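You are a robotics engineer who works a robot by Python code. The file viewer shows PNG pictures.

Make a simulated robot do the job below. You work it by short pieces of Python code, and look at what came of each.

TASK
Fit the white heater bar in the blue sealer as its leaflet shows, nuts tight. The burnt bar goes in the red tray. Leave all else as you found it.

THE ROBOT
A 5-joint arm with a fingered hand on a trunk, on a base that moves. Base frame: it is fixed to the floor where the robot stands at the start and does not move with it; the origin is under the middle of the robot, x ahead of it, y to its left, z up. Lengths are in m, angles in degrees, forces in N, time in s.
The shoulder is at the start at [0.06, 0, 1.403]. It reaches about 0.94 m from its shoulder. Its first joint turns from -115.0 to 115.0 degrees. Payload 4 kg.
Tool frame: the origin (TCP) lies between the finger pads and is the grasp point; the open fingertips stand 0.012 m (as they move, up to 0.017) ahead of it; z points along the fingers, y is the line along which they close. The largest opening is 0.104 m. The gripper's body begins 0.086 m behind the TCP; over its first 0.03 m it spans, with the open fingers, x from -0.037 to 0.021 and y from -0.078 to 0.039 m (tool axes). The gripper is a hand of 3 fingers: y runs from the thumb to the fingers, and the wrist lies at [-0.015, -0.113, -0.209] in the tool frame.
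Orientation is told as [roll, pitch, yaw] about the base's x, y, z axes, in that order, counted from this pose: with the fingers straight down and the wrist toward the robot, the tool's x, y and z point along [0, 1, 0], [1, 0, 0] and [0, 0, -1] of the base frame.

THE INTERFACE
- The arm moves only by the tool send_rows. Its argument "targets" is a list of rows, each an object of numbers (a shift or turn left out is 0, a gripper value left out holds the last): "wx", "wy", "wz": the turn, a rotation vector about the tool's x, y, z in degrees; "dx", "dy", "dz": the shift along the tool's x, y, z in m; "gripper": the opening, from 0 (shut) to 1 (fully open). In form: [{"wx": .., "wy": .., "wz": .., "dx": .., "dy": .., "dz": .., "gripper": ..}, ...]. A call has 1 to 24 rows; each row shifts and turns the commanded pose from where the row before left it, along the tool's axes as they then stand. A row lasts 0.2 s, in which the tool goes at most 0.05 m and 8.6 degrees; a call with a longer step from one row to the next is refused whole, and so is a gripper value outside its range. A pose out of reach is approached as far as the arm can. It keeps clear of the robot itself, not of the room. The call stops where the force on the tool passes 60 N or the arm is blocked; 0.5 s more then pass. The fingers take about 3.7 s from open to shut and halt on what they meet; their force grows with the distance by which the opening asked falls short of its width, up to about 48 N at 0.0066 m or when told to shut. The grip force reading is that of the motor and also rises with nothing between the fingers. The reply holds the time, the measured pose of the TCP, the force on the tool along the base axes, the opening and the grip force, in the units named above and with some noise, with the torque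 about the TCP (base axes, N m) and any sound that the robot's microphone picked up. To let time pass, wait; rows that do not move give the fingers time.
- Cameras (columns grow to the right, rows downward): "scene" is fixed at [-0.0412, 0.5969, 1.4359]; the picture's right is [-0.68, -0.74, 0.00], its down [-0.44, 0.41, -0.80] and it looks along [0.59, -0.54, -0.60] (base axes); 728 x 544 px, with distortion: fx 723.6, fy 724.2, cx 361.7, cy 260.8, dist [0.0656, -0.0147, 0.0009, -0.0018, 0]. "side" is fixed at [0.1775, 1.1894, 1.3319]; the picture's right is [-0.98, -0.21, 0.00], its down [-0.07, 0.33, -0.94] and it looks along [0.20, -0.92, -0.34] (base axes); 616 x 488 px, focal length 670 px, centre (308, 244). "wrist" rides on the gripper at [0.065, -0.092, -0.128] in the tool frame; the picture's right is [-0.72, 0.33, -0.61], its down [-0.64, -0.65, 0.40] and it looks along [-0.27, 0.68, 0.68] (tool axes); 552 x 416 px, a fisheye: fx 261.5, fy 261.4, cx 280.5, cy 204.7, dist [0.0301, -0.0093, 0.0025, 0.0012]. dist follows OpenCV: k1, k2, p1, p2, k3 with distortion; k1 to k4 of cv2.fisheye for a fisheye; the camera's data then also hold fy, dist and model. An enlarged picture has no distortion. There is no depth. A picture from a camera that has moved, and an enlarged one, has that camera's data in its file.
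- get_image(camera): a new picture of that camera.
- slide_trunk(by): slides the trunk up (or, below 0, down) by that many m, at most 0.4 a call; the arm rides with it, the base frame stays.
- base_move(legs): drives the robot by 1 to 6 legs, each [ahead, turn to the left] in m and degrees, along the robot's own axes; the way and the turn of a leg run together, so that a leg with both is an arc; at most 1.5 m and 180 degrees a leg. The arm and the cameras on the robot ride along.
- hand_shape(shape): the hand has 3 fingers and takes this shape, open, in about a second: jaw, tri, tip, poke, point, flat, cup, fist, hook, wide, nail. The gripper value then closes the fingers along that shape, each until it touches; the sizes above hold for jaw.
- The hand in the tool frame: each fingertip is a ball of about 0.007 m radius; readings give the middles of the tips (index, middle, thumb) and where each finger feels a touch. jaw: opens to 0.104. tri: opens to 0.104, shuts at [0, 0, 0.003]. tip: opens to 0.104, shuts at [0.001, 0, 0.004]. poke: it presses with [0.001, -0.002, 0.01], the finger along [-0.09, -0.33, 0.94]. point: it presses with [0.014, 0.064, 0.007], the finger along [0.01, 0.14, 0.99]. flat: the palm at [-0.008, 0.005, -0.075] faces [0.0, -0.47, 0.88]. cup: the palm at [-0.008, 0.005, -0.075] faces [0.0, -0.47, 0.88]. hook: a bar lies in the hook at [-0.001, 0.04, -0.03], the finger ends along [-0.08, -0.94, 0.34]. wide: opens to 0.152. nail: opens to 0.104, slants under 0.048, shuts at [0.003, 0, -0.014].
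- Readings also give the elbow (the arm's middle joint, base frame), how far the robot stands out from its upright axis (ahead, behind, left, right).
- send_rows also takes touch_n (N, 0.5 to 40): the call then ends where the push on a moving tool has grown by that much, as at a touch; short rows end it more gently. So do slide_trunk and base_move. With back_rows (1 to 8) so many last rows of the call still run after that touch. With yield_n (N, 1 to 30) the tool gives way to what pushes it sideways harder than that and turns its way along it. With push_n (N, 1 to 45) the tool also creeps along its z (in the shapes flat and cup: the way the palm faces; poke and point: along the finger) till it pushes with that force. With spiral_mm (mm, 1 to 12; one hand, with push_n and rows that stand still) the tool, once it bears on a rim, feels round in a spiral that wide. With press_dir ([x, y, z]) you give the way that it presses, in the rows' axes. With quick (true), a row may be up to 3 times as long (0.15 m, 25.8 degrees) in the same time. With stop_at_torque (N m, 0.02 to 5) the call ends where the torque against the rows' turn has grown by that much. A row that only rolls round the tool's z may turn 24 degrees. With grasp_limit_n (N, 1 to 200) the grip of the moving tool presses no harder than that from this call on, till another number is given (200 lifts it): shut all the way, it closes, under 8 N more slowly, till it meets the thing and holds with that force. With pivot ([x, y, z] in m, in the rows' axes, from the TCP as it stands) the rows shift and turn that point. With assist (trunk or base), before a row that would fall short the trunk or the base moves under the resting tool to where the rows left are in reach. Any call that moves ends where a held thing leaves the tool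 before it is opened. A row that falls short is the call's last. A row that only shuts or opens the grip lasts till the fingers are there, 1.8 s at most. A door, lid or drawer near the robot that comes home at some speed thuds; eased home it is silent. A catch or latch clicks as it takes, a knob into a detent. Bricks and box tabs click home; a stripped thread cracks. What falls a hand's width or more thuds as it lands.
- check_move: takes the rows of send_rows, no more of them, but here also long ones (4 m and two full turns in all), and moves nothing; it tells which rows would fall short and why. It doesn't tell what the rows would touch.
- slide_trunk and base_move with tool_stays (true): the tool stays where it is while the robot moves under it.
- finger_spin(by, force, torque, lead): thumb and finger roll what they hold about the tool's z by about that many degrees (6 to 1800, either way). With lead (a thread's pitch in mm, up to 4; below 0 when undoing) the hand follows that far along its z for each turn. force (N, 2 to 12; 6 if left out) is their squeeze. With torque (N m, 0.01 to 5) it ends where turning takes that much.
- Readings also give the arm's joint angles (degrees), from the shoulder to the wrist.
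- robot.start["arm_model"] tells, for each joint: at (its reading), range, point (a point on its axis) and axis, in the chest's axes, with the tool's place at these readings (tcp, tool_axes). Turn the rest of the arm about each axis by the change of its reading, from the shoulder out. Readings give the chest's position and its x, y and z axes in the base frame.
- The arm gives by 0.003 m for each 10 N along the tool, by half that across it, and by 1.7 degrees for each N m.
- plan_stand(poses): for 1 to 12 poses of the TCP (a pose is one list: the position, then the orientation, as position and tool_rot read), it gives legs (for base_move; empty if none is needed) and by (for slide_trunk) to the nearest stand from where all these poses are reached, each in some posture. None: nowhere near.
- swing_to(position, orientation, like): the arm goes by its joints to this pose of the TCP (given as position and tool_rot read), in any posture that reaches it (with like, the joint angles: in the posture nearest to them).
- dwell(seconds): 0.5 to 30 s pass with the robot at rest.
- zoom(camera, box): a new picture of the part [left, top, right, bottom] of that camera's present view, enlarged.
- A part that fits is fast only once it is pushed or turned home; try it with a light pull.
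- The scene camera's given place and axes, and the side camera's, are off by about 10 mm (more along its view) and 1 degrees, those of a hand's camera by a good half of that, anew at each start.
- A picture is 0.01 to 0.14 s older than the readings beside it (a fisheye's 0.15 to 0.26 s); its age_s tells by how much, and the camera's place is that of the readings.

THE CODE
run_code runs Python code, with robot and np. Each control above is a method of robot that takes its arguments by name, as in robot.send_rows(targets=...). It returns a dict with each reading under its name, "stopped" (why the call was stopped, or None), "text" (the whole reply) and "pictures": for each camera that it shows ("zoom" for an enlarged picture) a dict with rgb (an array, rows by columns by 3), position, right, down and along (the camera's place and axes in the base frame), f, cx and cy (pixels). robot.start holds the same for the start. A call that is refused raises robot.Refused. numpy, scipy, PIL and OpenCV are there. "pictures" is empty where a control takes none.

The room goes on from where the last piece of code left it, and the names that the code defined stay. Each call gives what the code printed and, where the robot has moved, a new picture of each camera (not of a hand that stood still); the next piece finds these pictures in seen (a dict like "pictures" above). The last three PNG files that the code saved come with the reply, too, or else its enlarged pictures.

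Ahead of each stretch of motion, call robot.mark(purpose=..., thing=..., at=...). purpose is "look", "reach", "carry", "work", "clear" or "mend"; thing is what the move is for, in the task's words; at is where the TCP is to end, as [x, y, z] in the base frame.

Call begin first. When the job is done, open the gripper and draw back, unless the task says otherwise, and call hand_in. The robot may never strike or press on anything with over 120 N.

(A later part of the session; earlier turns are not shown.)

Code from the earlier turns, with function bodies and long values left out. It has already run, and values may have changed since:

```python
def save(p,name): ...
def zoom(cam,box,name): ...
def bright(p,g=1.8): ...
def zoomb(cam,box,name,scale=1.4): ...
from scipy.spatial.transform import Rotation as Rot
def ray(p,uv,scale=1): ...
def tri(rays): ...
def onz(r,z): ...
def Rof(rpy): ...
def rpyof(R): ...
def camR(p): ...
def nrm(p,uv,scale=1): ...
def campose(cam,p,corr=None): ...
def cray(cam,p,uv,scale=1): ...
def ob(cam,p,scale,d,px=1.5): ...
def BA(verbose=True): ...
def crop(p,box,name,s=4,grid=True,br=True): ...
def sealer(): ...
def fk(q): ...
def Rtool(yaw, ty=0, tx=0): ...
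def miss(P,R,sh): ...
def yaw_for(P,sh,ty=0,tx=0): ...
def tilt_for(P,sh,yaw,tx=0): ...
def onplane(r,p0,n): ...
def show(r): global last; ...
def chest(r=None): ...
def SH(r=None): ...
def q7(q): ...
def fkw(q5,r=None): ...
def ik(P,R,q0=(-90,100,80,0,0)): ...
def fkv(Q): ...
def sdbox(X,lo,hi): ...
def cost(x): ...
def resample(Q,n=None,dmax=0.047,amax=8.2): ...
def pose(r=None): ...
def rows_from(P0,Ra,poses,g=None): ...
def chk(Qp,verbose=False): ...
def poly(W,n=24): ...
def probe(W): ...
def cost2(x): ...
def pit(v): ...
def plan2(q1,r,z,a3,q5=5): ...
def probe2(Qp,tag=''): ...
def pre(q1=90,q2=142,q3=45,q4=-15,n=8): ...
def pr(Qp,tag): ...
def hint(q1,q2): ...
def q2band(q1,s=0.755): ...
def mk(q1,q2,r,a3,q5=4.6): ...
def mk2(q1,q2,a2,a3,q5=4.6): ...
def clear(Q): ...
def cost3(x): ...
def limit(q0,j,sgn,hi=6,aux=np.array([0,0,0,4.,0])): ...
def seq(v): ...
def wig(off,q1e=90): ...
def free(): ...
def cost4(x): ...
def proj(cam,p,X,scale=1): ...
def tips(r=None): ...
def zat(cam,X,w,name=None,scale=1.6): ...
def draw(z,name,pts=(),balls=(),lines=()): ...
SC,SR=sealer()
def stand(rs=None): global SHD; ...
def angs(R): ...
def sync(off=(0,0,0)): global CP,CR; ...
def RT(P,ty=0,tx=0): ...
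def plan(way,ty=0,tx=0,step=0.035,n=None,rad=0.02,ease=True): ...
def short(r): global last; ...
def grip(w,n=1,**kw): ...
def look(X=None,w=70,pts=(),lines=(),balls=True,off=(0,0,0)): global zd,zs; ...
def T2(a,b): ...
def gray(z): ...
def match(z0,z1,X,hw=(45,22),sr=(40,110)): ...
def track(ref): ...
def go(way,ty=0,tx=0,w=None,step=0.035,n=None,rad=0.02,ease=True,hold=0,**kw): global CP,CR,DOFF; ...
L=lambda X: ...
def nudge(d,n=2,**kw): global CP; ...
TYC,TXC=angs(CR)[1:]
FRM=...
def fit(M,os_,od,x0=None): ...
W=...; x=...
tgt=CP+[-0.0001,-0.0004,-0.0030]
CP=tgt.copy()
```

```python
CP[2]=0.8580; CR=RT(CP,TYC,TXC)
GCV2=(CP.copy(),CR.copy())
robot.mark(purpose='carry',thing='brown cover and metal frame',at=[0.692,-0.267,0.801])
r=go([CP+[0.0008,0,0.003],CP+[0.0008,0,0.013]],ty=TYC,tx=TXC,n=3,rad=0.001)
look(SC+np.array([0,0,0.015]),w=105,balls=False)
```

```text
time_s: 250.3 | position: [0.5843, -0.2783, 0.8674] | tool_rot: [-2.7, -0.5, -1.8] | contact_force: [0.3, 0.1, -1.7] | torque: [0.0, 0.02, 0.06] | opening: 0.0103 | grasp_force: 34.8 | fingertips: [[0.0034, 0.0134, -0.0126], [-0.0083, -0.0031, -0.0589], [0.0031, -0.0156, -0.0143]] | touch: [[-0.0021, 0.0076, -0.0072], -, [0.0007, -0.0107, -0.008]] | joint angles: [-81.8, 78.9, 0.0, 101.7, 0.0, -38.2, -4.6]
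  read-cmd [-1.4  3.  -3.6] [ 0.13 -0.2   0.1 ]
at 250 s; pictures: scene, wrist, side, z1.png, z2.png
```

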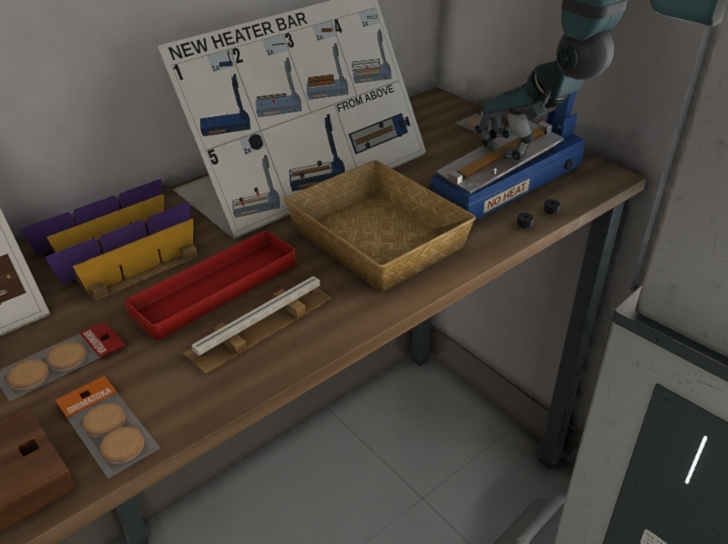

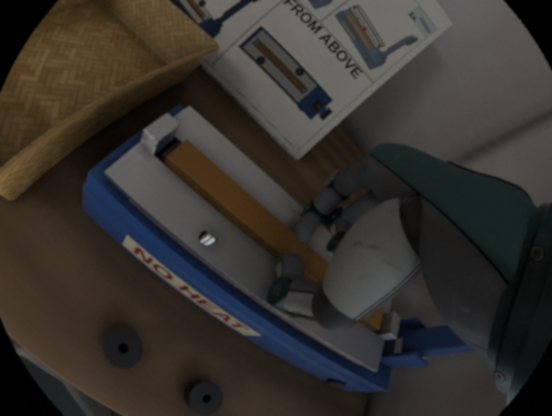

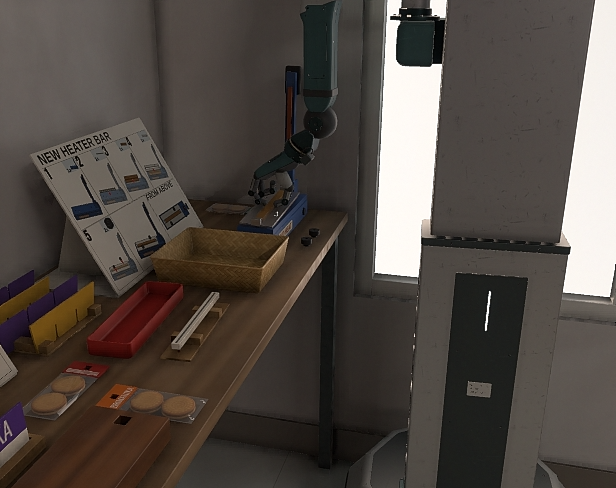

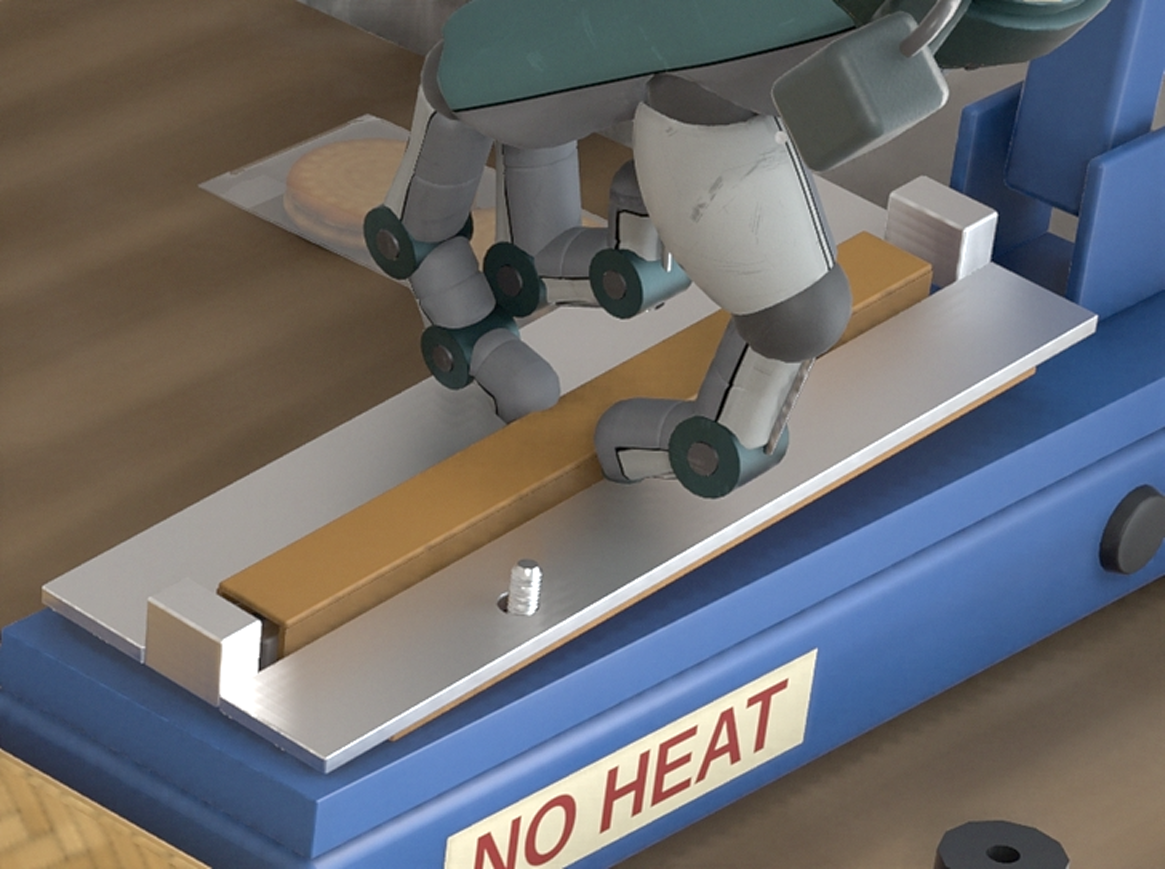

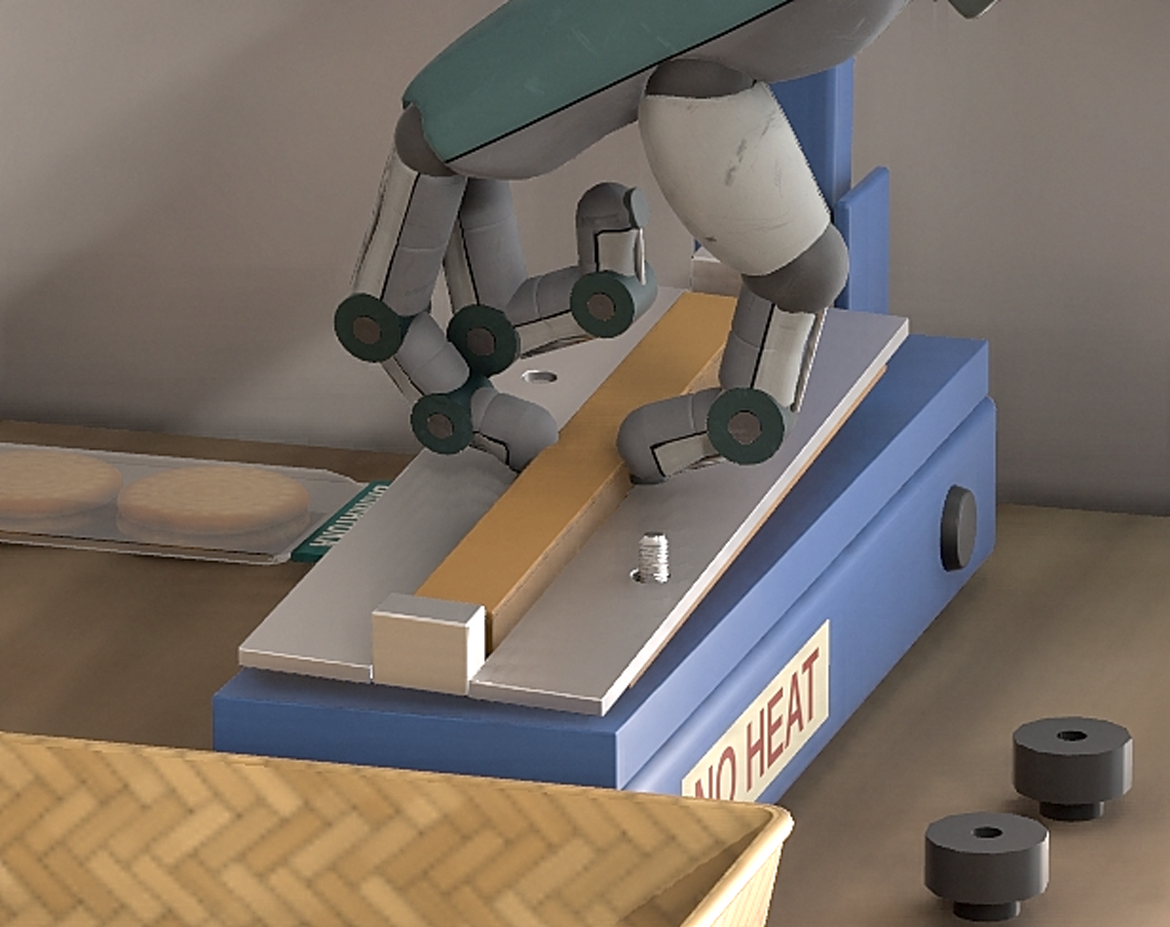

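```python
r=robot.get_image(camera='side'); print([k for k in r]); print(r['text'])
r=robot.check_move(targets=[dict(dz=0.0)]); print([k for k in r]); print(r['text'])
x,W2=fit(FRM,{'n+':(327,759),'f+':(43,588),'n-':(1097,316),'hN':(518,603)},{'n+':(602,699),'f+':(239,648),'n-':(907,319),'hF':(540,377),'hN':(648,576)})
```

```text
['stopped', 'text', 'taken', 'pictures']
taken
['stopped', 'text', 'every row is in reach', 'fingertips at the last pose, as now bent (base frame)', 'pictures']
every row is in reach
fingertips at the last pose, as now bent (base frame): [[0.598, -0.275, 0.882], [0.581, -0.284, 0.929], [0.569, -0.274, 0.883]]
fit xyz [0.6 0.5 9. ] yaw,pitch,roll [-0.35 -4.2  -2.73] max res 0.31
at 250 s; pictures: scene, wrist, side
```

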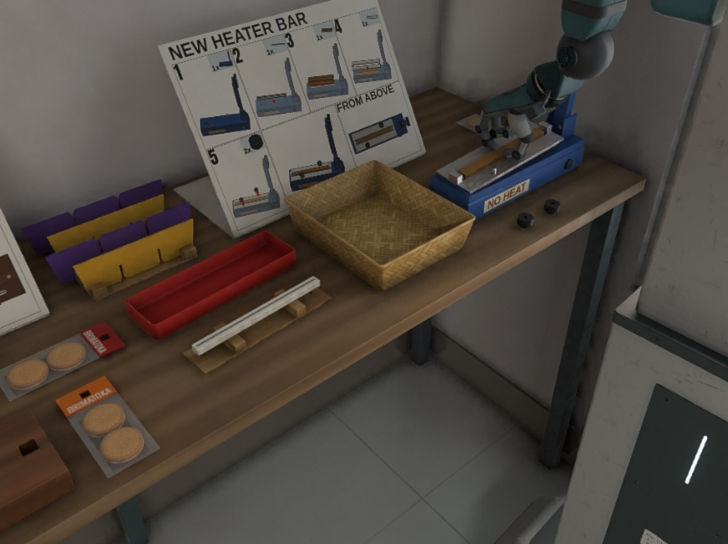

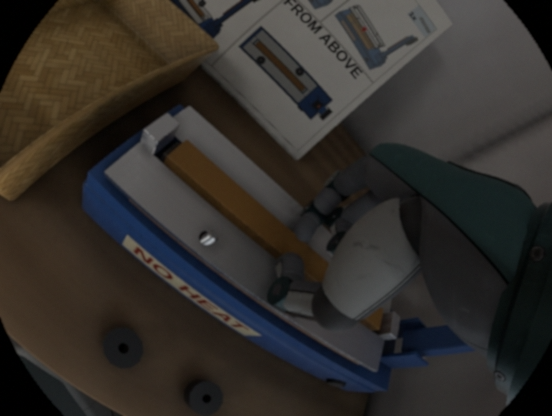

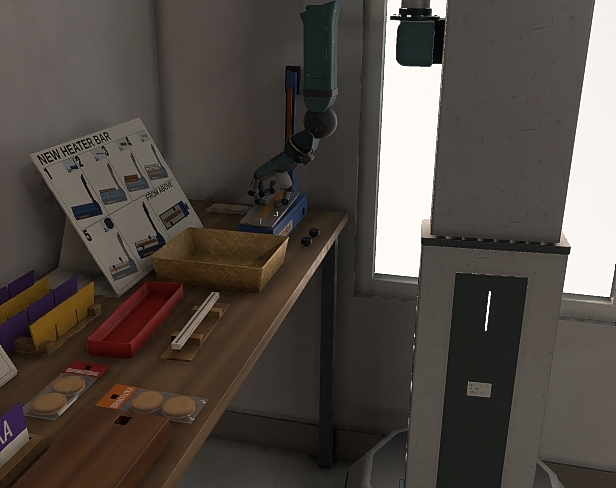

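```python
r=go([CP+[-0.0017,-0.0003,0.0003],CP+[-0.0017,-0.0003,0.005]],ty=TYC,tx=TXC,n=4,rad=0.0005)
look(SC+np.array([0,0,0.015]),w=105,balls=False)
```

```text
time_s: 251.5 | position: [0.5831, -0.2779, 0.8736] | tool_rot: [-2.9, -0.4, -1.9] | contact_force: [-1.0, 0.0, -2.1] | torque: [-0.01, 0.02, 0.08] | opening: 0.0103 | grasp_force: 34.8 | fingertips: [[0.0034, 0.0134, -0.0126], [-0.0083, -0.0031, -0.0589], [0.0031, -0.0156, -0.0143]] | touch: [[-0.001, 0.0076, -0.0071], -, [0.0009, -0.0114, -0.0069]] | joint angles: [-81.7, 77.9, 0.0, 102.8, 0.0, -38.4, -4.7]
  read-cmd [-0.9  3.7 -2.4] [0.09 0.   0.  ]
at 252 s; pictures: scene, wrist, side, z1.png, z2.png
```

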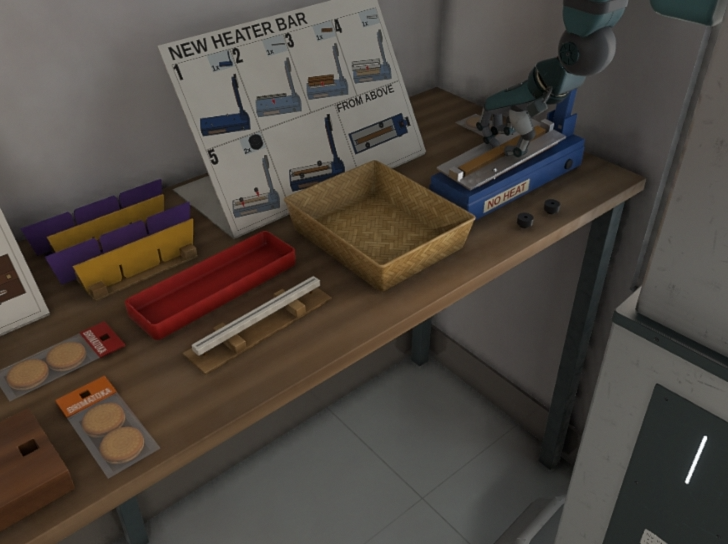

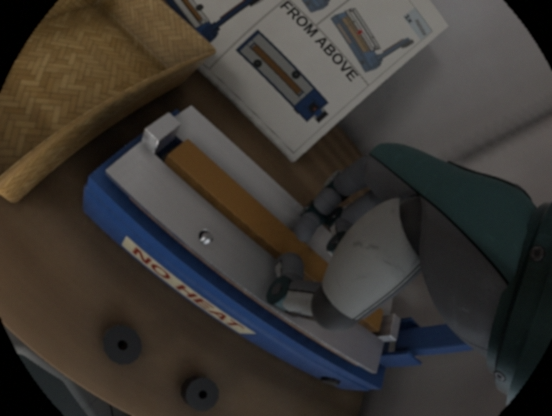

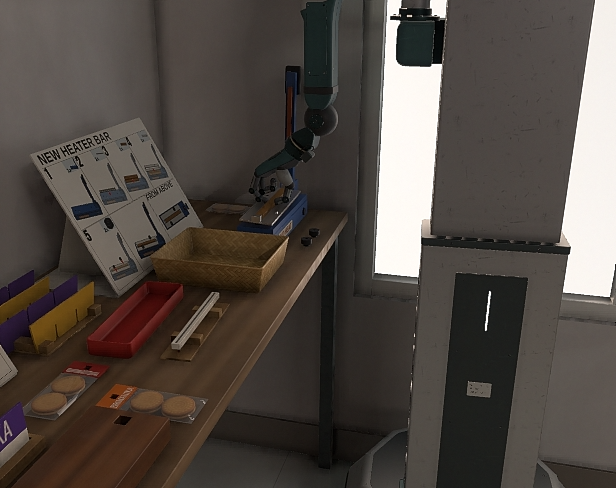

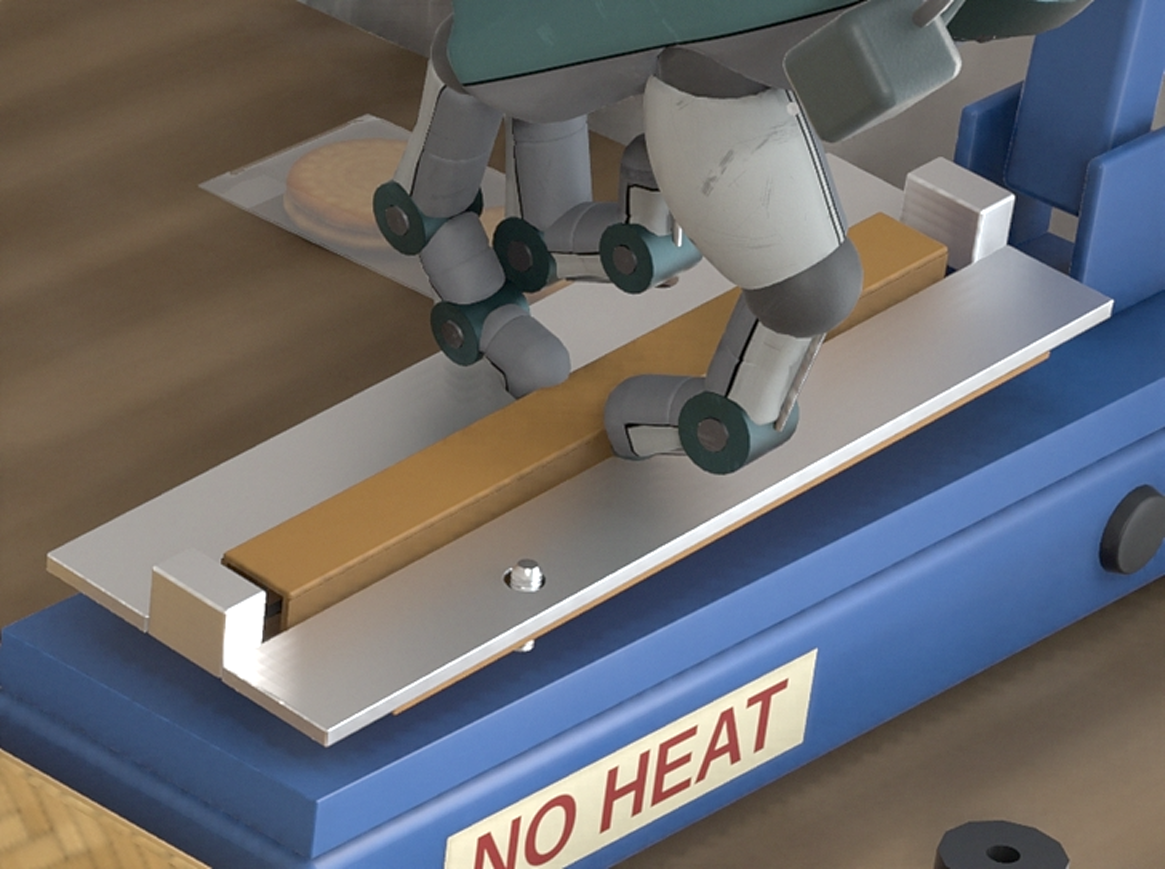

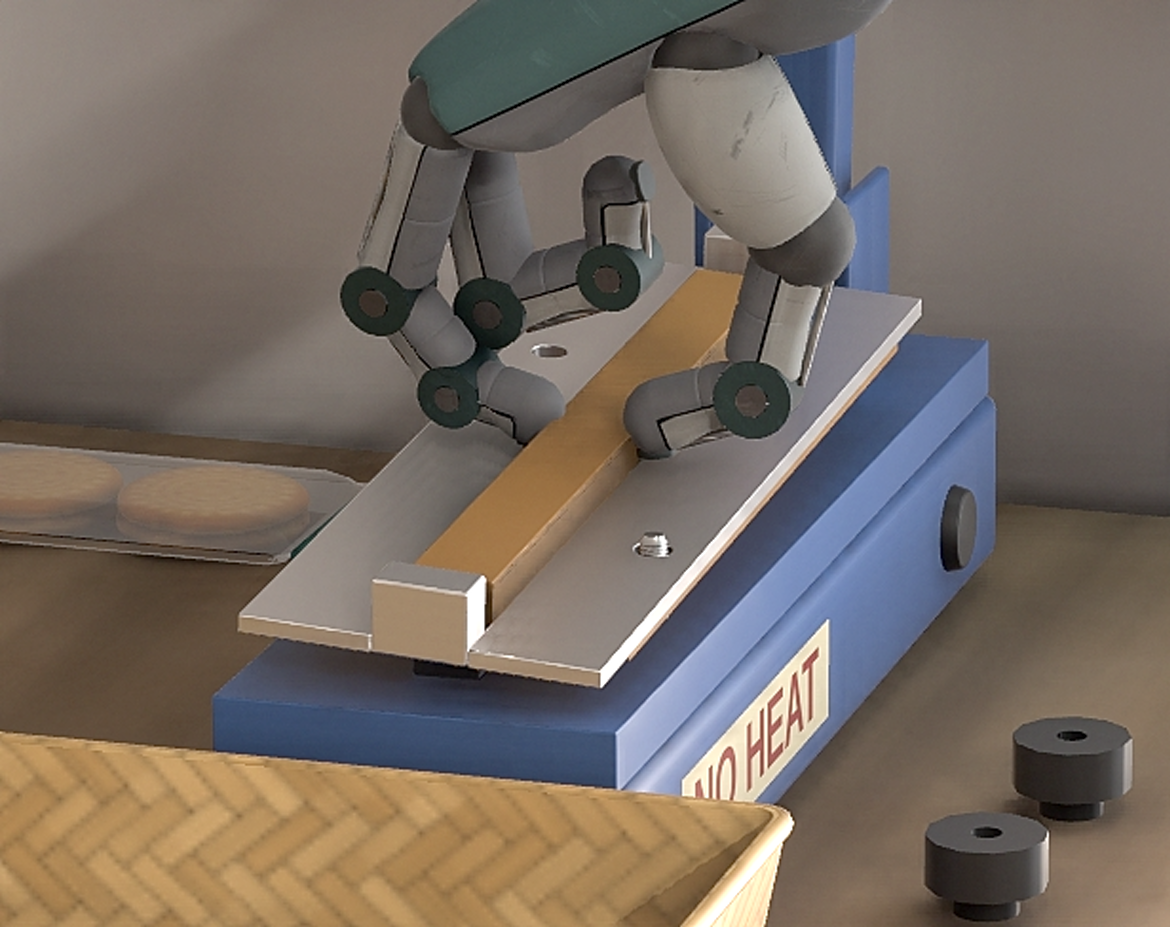

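```python
x,W2=fit(FRM,{'n+':(328,731),'f+':(47,555),'n-':(1112,301),'hN':(524,578)},{'n+':(599,671),'f+':(239,614),'n-':(920,299),'hF':(548,351),'hN':(653,549)})
r=go([CP+[-0.0003,-0.0002,0.006],CP+[-0.0003,-0.0002,0.024]],ty=TYC,tx=TXC,n=5,rad=0.002)
look(SC+np.array([0,0,0.03]),w=115,balls=False)
```

```text
fit xyz [-0.7  0.3 14.8] yaw,pitch,roll [-1.14 -3.88 -3.4 ] max res 0.46
time_s: 252.9 | position: [0.5817, -0.2795, 0.8986] | tool_rot: [-2.9, -0.5, -1.9] | contact_force: [1.5, 1.0, -2.2] | torque: [-0.01, -0.02, 0.0] | opening: 0.0102 | grasp_force: 35.1 | fingertips: [[0.0034, 0.0134, -0.0126], [-0.0083, -0.0031, -0.0589], [0.0035, -0.0161, -0.0138]] | touch: [[-0.0009, 0.0085, -0.0077], -, [0.0019, -0.0112, -0.0073]] | joint angles: [-81.7, 73.8, 0.0, 106.5, 0.0, -37.9, -4.7]
  read-cmd [-2.   2.3 -1.4] [ 0.11 -0.    0.1 ]
at 253 s; pictures: scene, wrist, side, z1.png, z2.png
```

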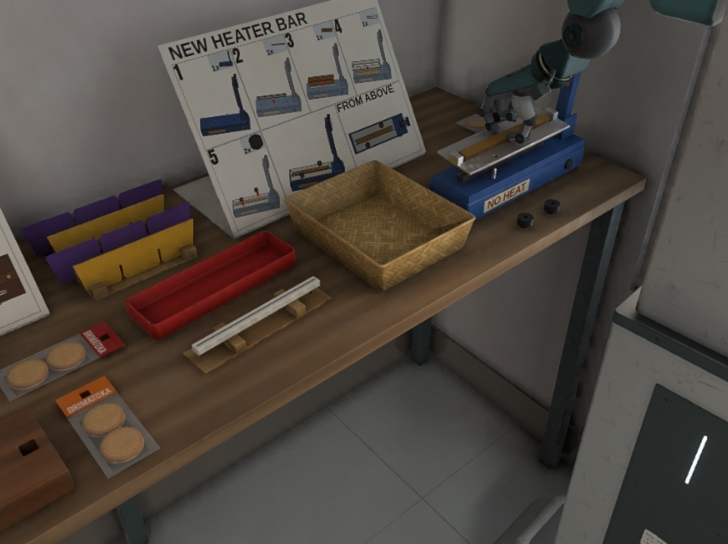

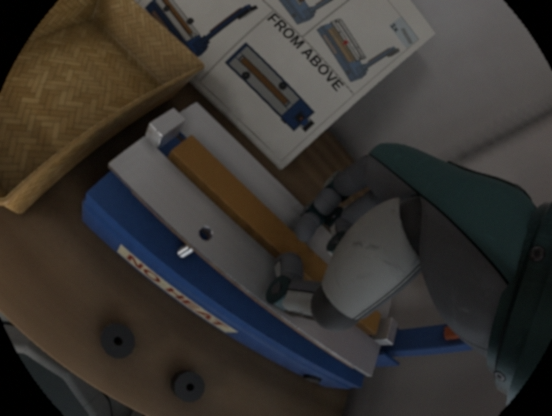

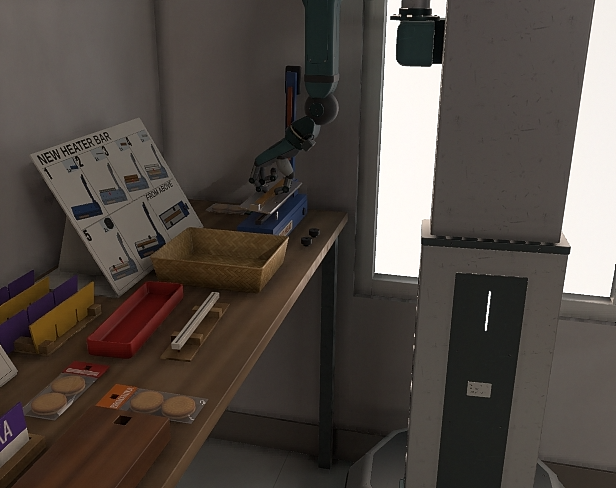

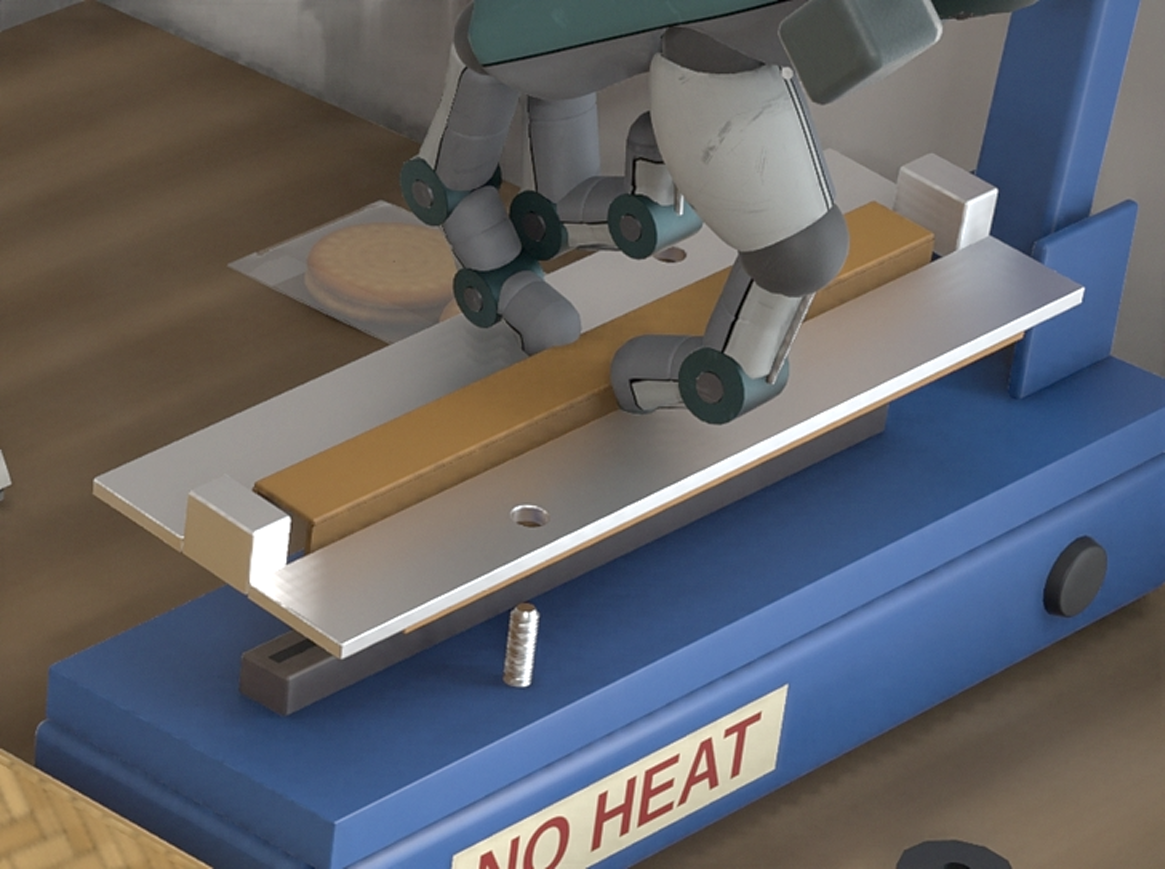

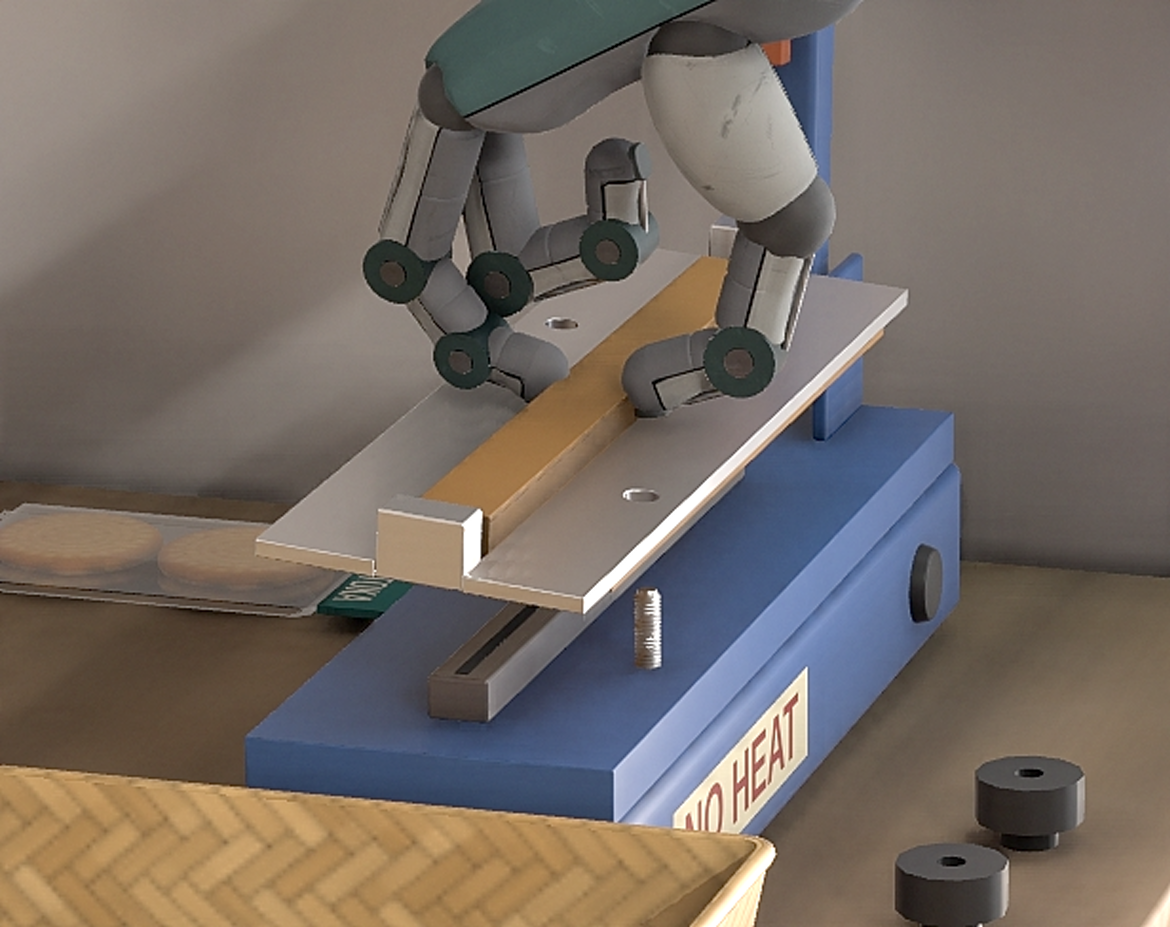

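```python
x,W2=fit(FRM,{'n+':(342,645),'f+':(94,480),'n-':(1083,288),'hN':(530,516),'hF':(669,255)},{'n+':(583,598),'f+':(256,540),'n-':(907,290),'hF':(561,323),'hN':(640,495)})
print(CP,angs(CR))
PK=np.array([0.692,-0.267,0.801])
for ty in (-1,0,1,2,2.9): print(ty,angs(RT(PK,ty,TXC)))
def rect(c,yaw,a,b,z):
    R=Rot.from_euler('z',yaw,degrees=True)
    return [np.array([c[0],c[1],z])+R.apply([sx*a,sy*b,0]) for sx,sy in ((1,1),(1,-1),(-1,-1),(-1,1),(1,1))]
look([0.69,-0.265,0.81],w=150,balls=False,lines=[rect((0.692,-0.263),-4.5,0.038,0.1135,0.80)])
```

```text
fit xyz [-1.3 -0.1 39.3] yaw,pitch,roll [-2.94 -2.83 -4.14] max res 0.41
[ 0.5837 -0.2818  0.9   ] (np.float64(-2.0341634395456034), np.float64(2.89992926863691), np.float64(0.4005128972881612))
-1 (np.float64(-5.034679301117323), np.float64(-1.0000000000000013), np.float64(0.4005128972881612))
0 (np.float64(-3.6300940608061922), np.float64(-0.0), np.float64(0.4005128972881614))
1 (np.float64(-2.2243072557294323), np.float64(1.0000000000000013), np.float64(0.40051289728816103))
2 (np.float64(-0.8192618569118061), np.float64(2.0000000000000155), np.float64(0.4005128972881611))
2.9 (np.float64(0.4430458125021821), np.float64(2.8999999999999977), np.float64(0.4005128972881611))
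at 253 s; pictures: z1.png, z2.png
```

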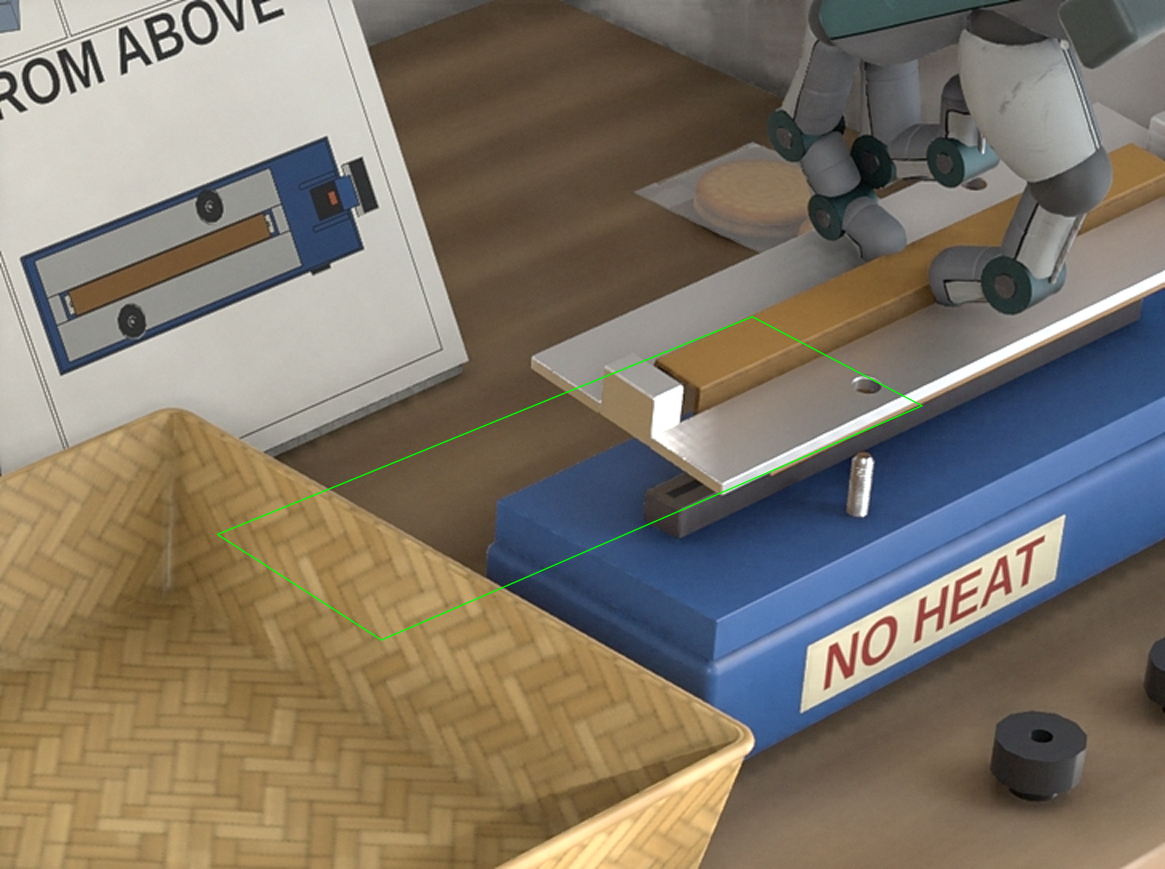

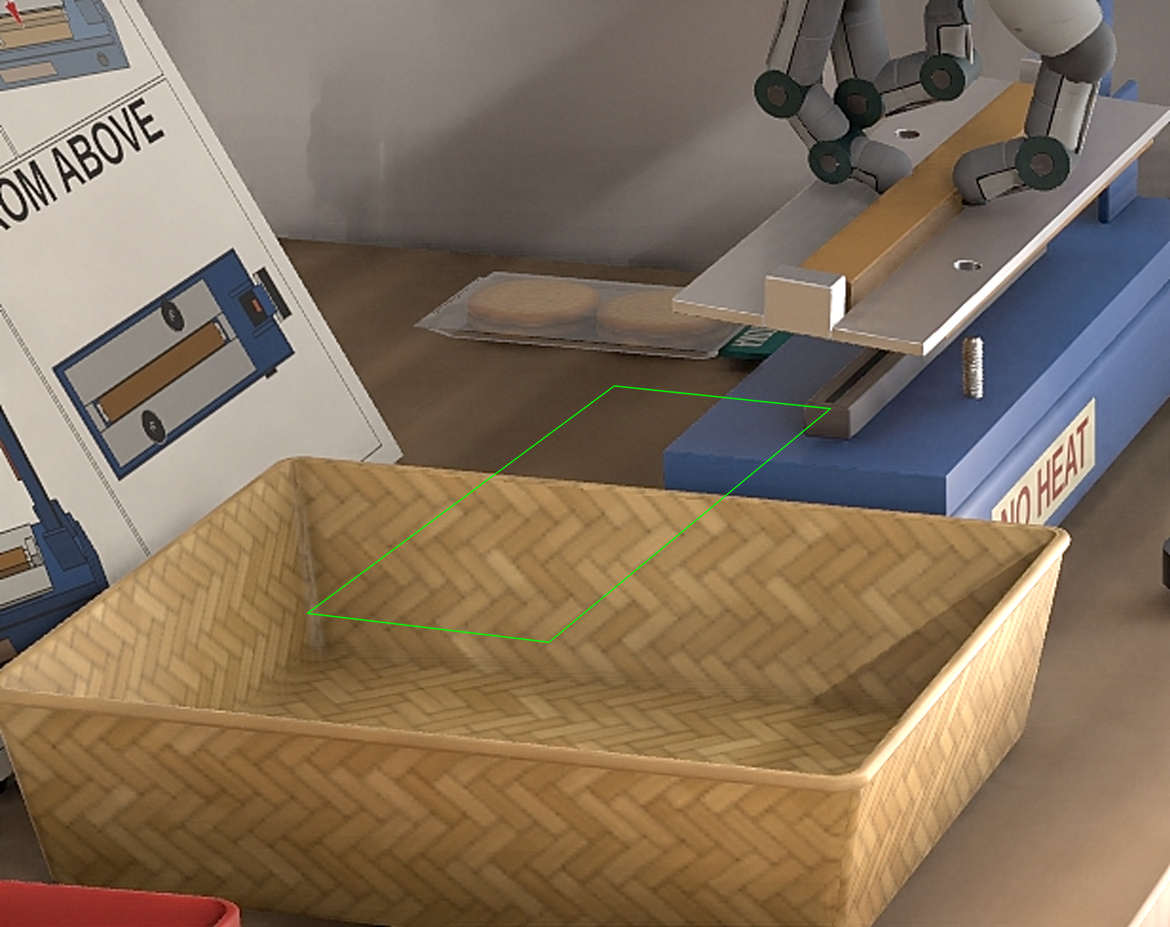

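```python
INH1=dict(CP=CP.copy(),CR=CR.copy(),x=x.copy())
PK=np.array([0.6928,-0.2676,0.802])
robot.mark(purpose='carry',thing='brown cover and metal frame',at=PK.tolist())
r=go([[PK[0],PK[1],0.903],[PK[0],PK[1],0.815]],ty=1.5,tx=-2,n=15,rad=0.022)
look([0.69,-0.265,0.83],w=130,balls=False)
```

```text
time_s: 256.3 | position: [0.6914, -0.2642, 0.8143] | tool_rot: [-1.5, 1.6, -1.3] | contact_force: [0.2, 0.0, -1.7] | torque: [0.0, 0.0, 0.0] | opening: 0.0097 | grasp_force: 35.5 | fingertips: [[0.0034, 0.0134, -0.0126], [-0.0083, -0.0031, -0.0589], [0.0039, -0.0156, -0.0137]] | touch: [[-0.001, 0.0084, -0.0081], -, [0.0001, -0.0106, -0.0073]] | joint angles: [-84.0, 92.6, 0.0, 68.5, 0.0, -16.6, -2.6]
  read-cmd [-1.4  3.4 -0.7] [ 0.13 -0.    0.4 ]
at 256 s; pictures: scene, wrist, side, z1.png, z2.png
```

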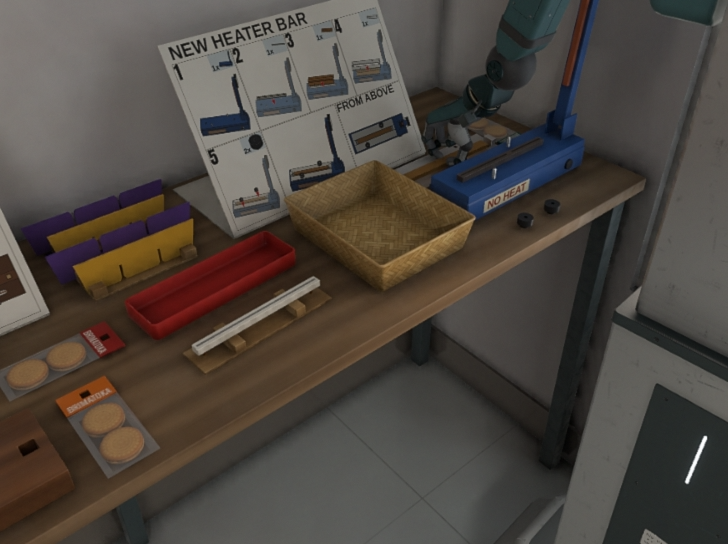

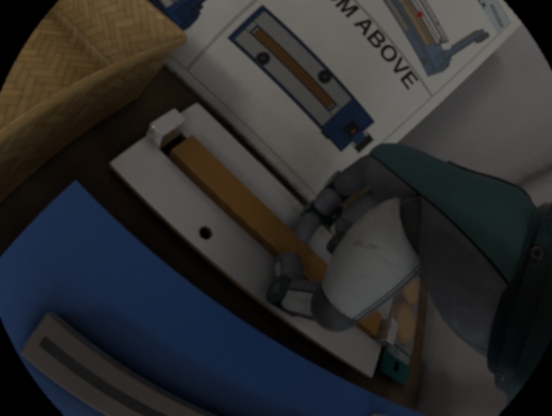

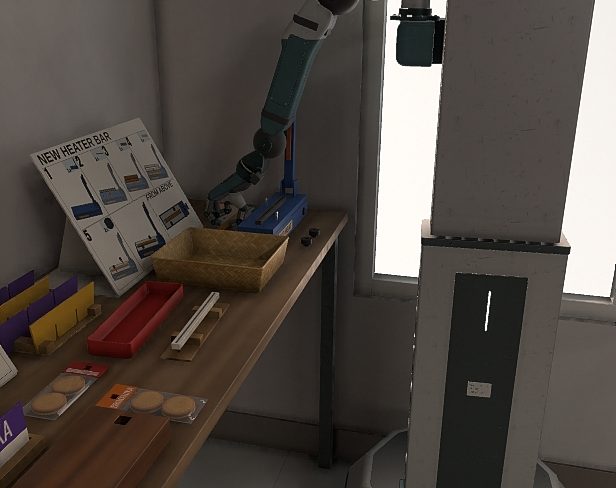

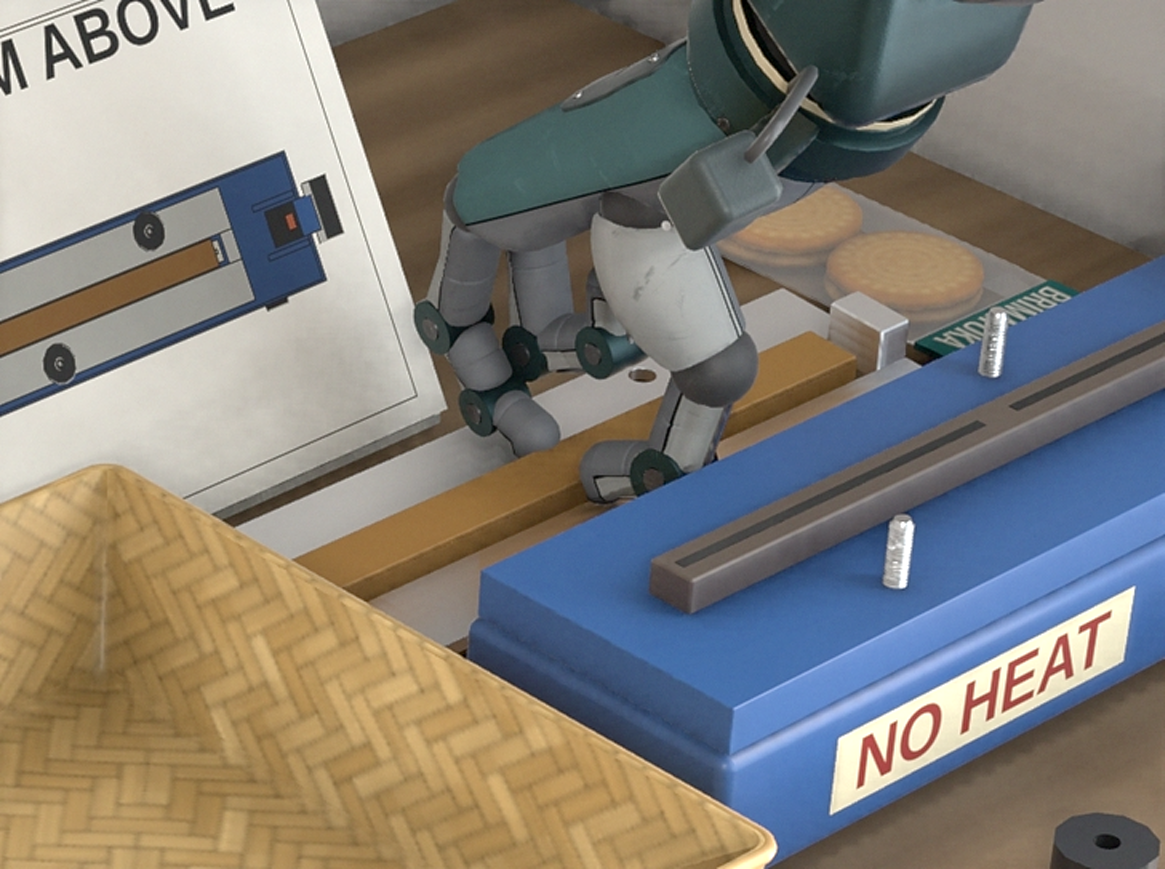

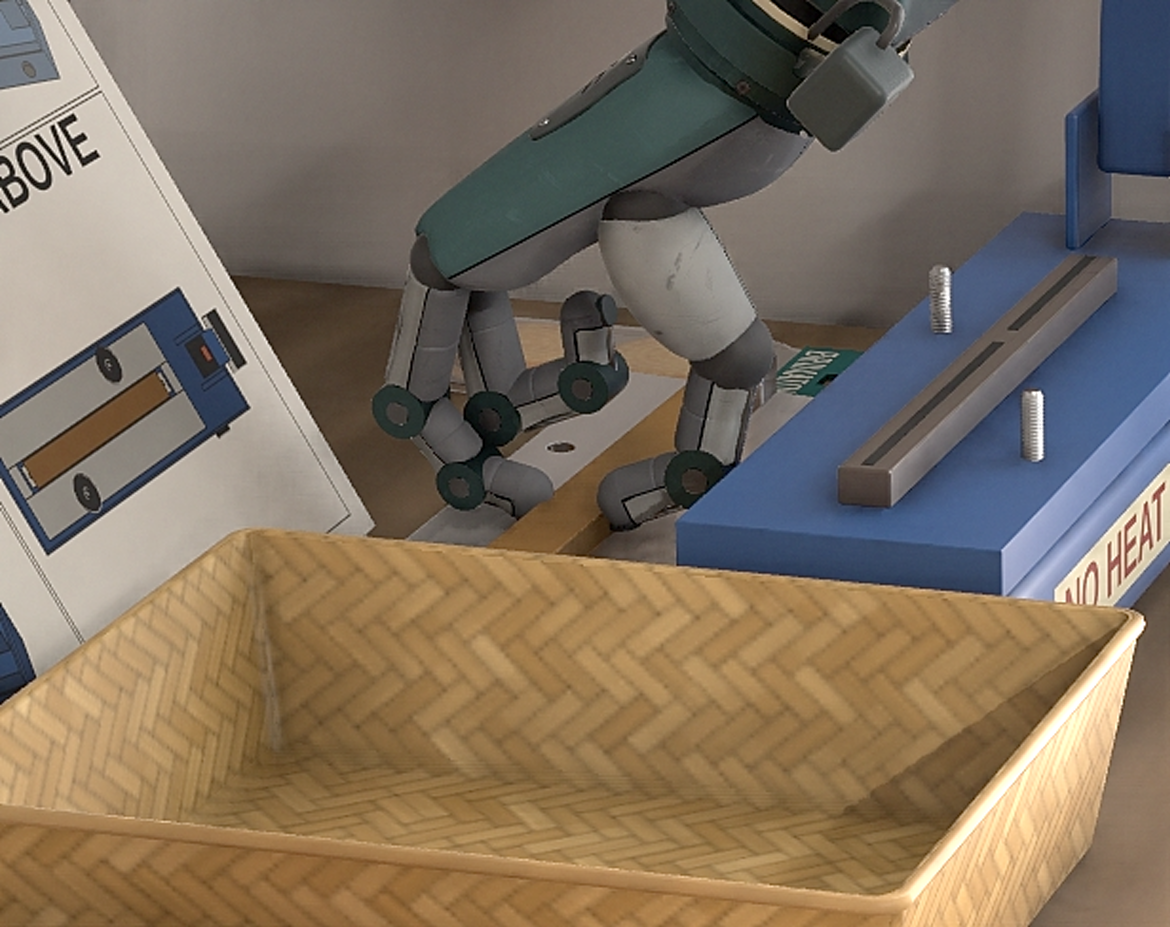

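```python
r=go([PK],ty=1.5,tx=-2,n=4,touch_n=6)
if r['stopped']: CP[:2]=PK[:2]; CR=RT(CP,1.5,-2)
print(CP)
look(SC+np.array([0,0,0.005]),w=95,balls=False)
```

```text
time_s: 257.5 | position: [0.6913, -0.2644, 0.8021] | tool_rot: [-1.5, 1.6, -1.3] | contact_force: [0.4, 0.5, -1.2] | torque: [0.03, 0.07, -0.03] | opening: 0.0091 | grasp_force: 34.9 | fingertips: [[0.0023, 0.0133, -0.0116], [-0.0083, -0.0031, -0.0589], [0.0029, -0.015, -0.0148]] | touch: [[-0.0012, 0.0086, -0.0073], -, [0.0003, -0.0101, -0.0084]] | joint angles: [-84.0, 95.1, 0.0, 65.4, 0.0, -16.0, -2.6]
  read-cmd [-1.5  3.2  0.1] [ 0.13 -0.    0.4 ]
[ 0.6928 -0.2676  0.802 ]
at 257 s; pictures: scene, wrist, side, z1.png, z2.png
```

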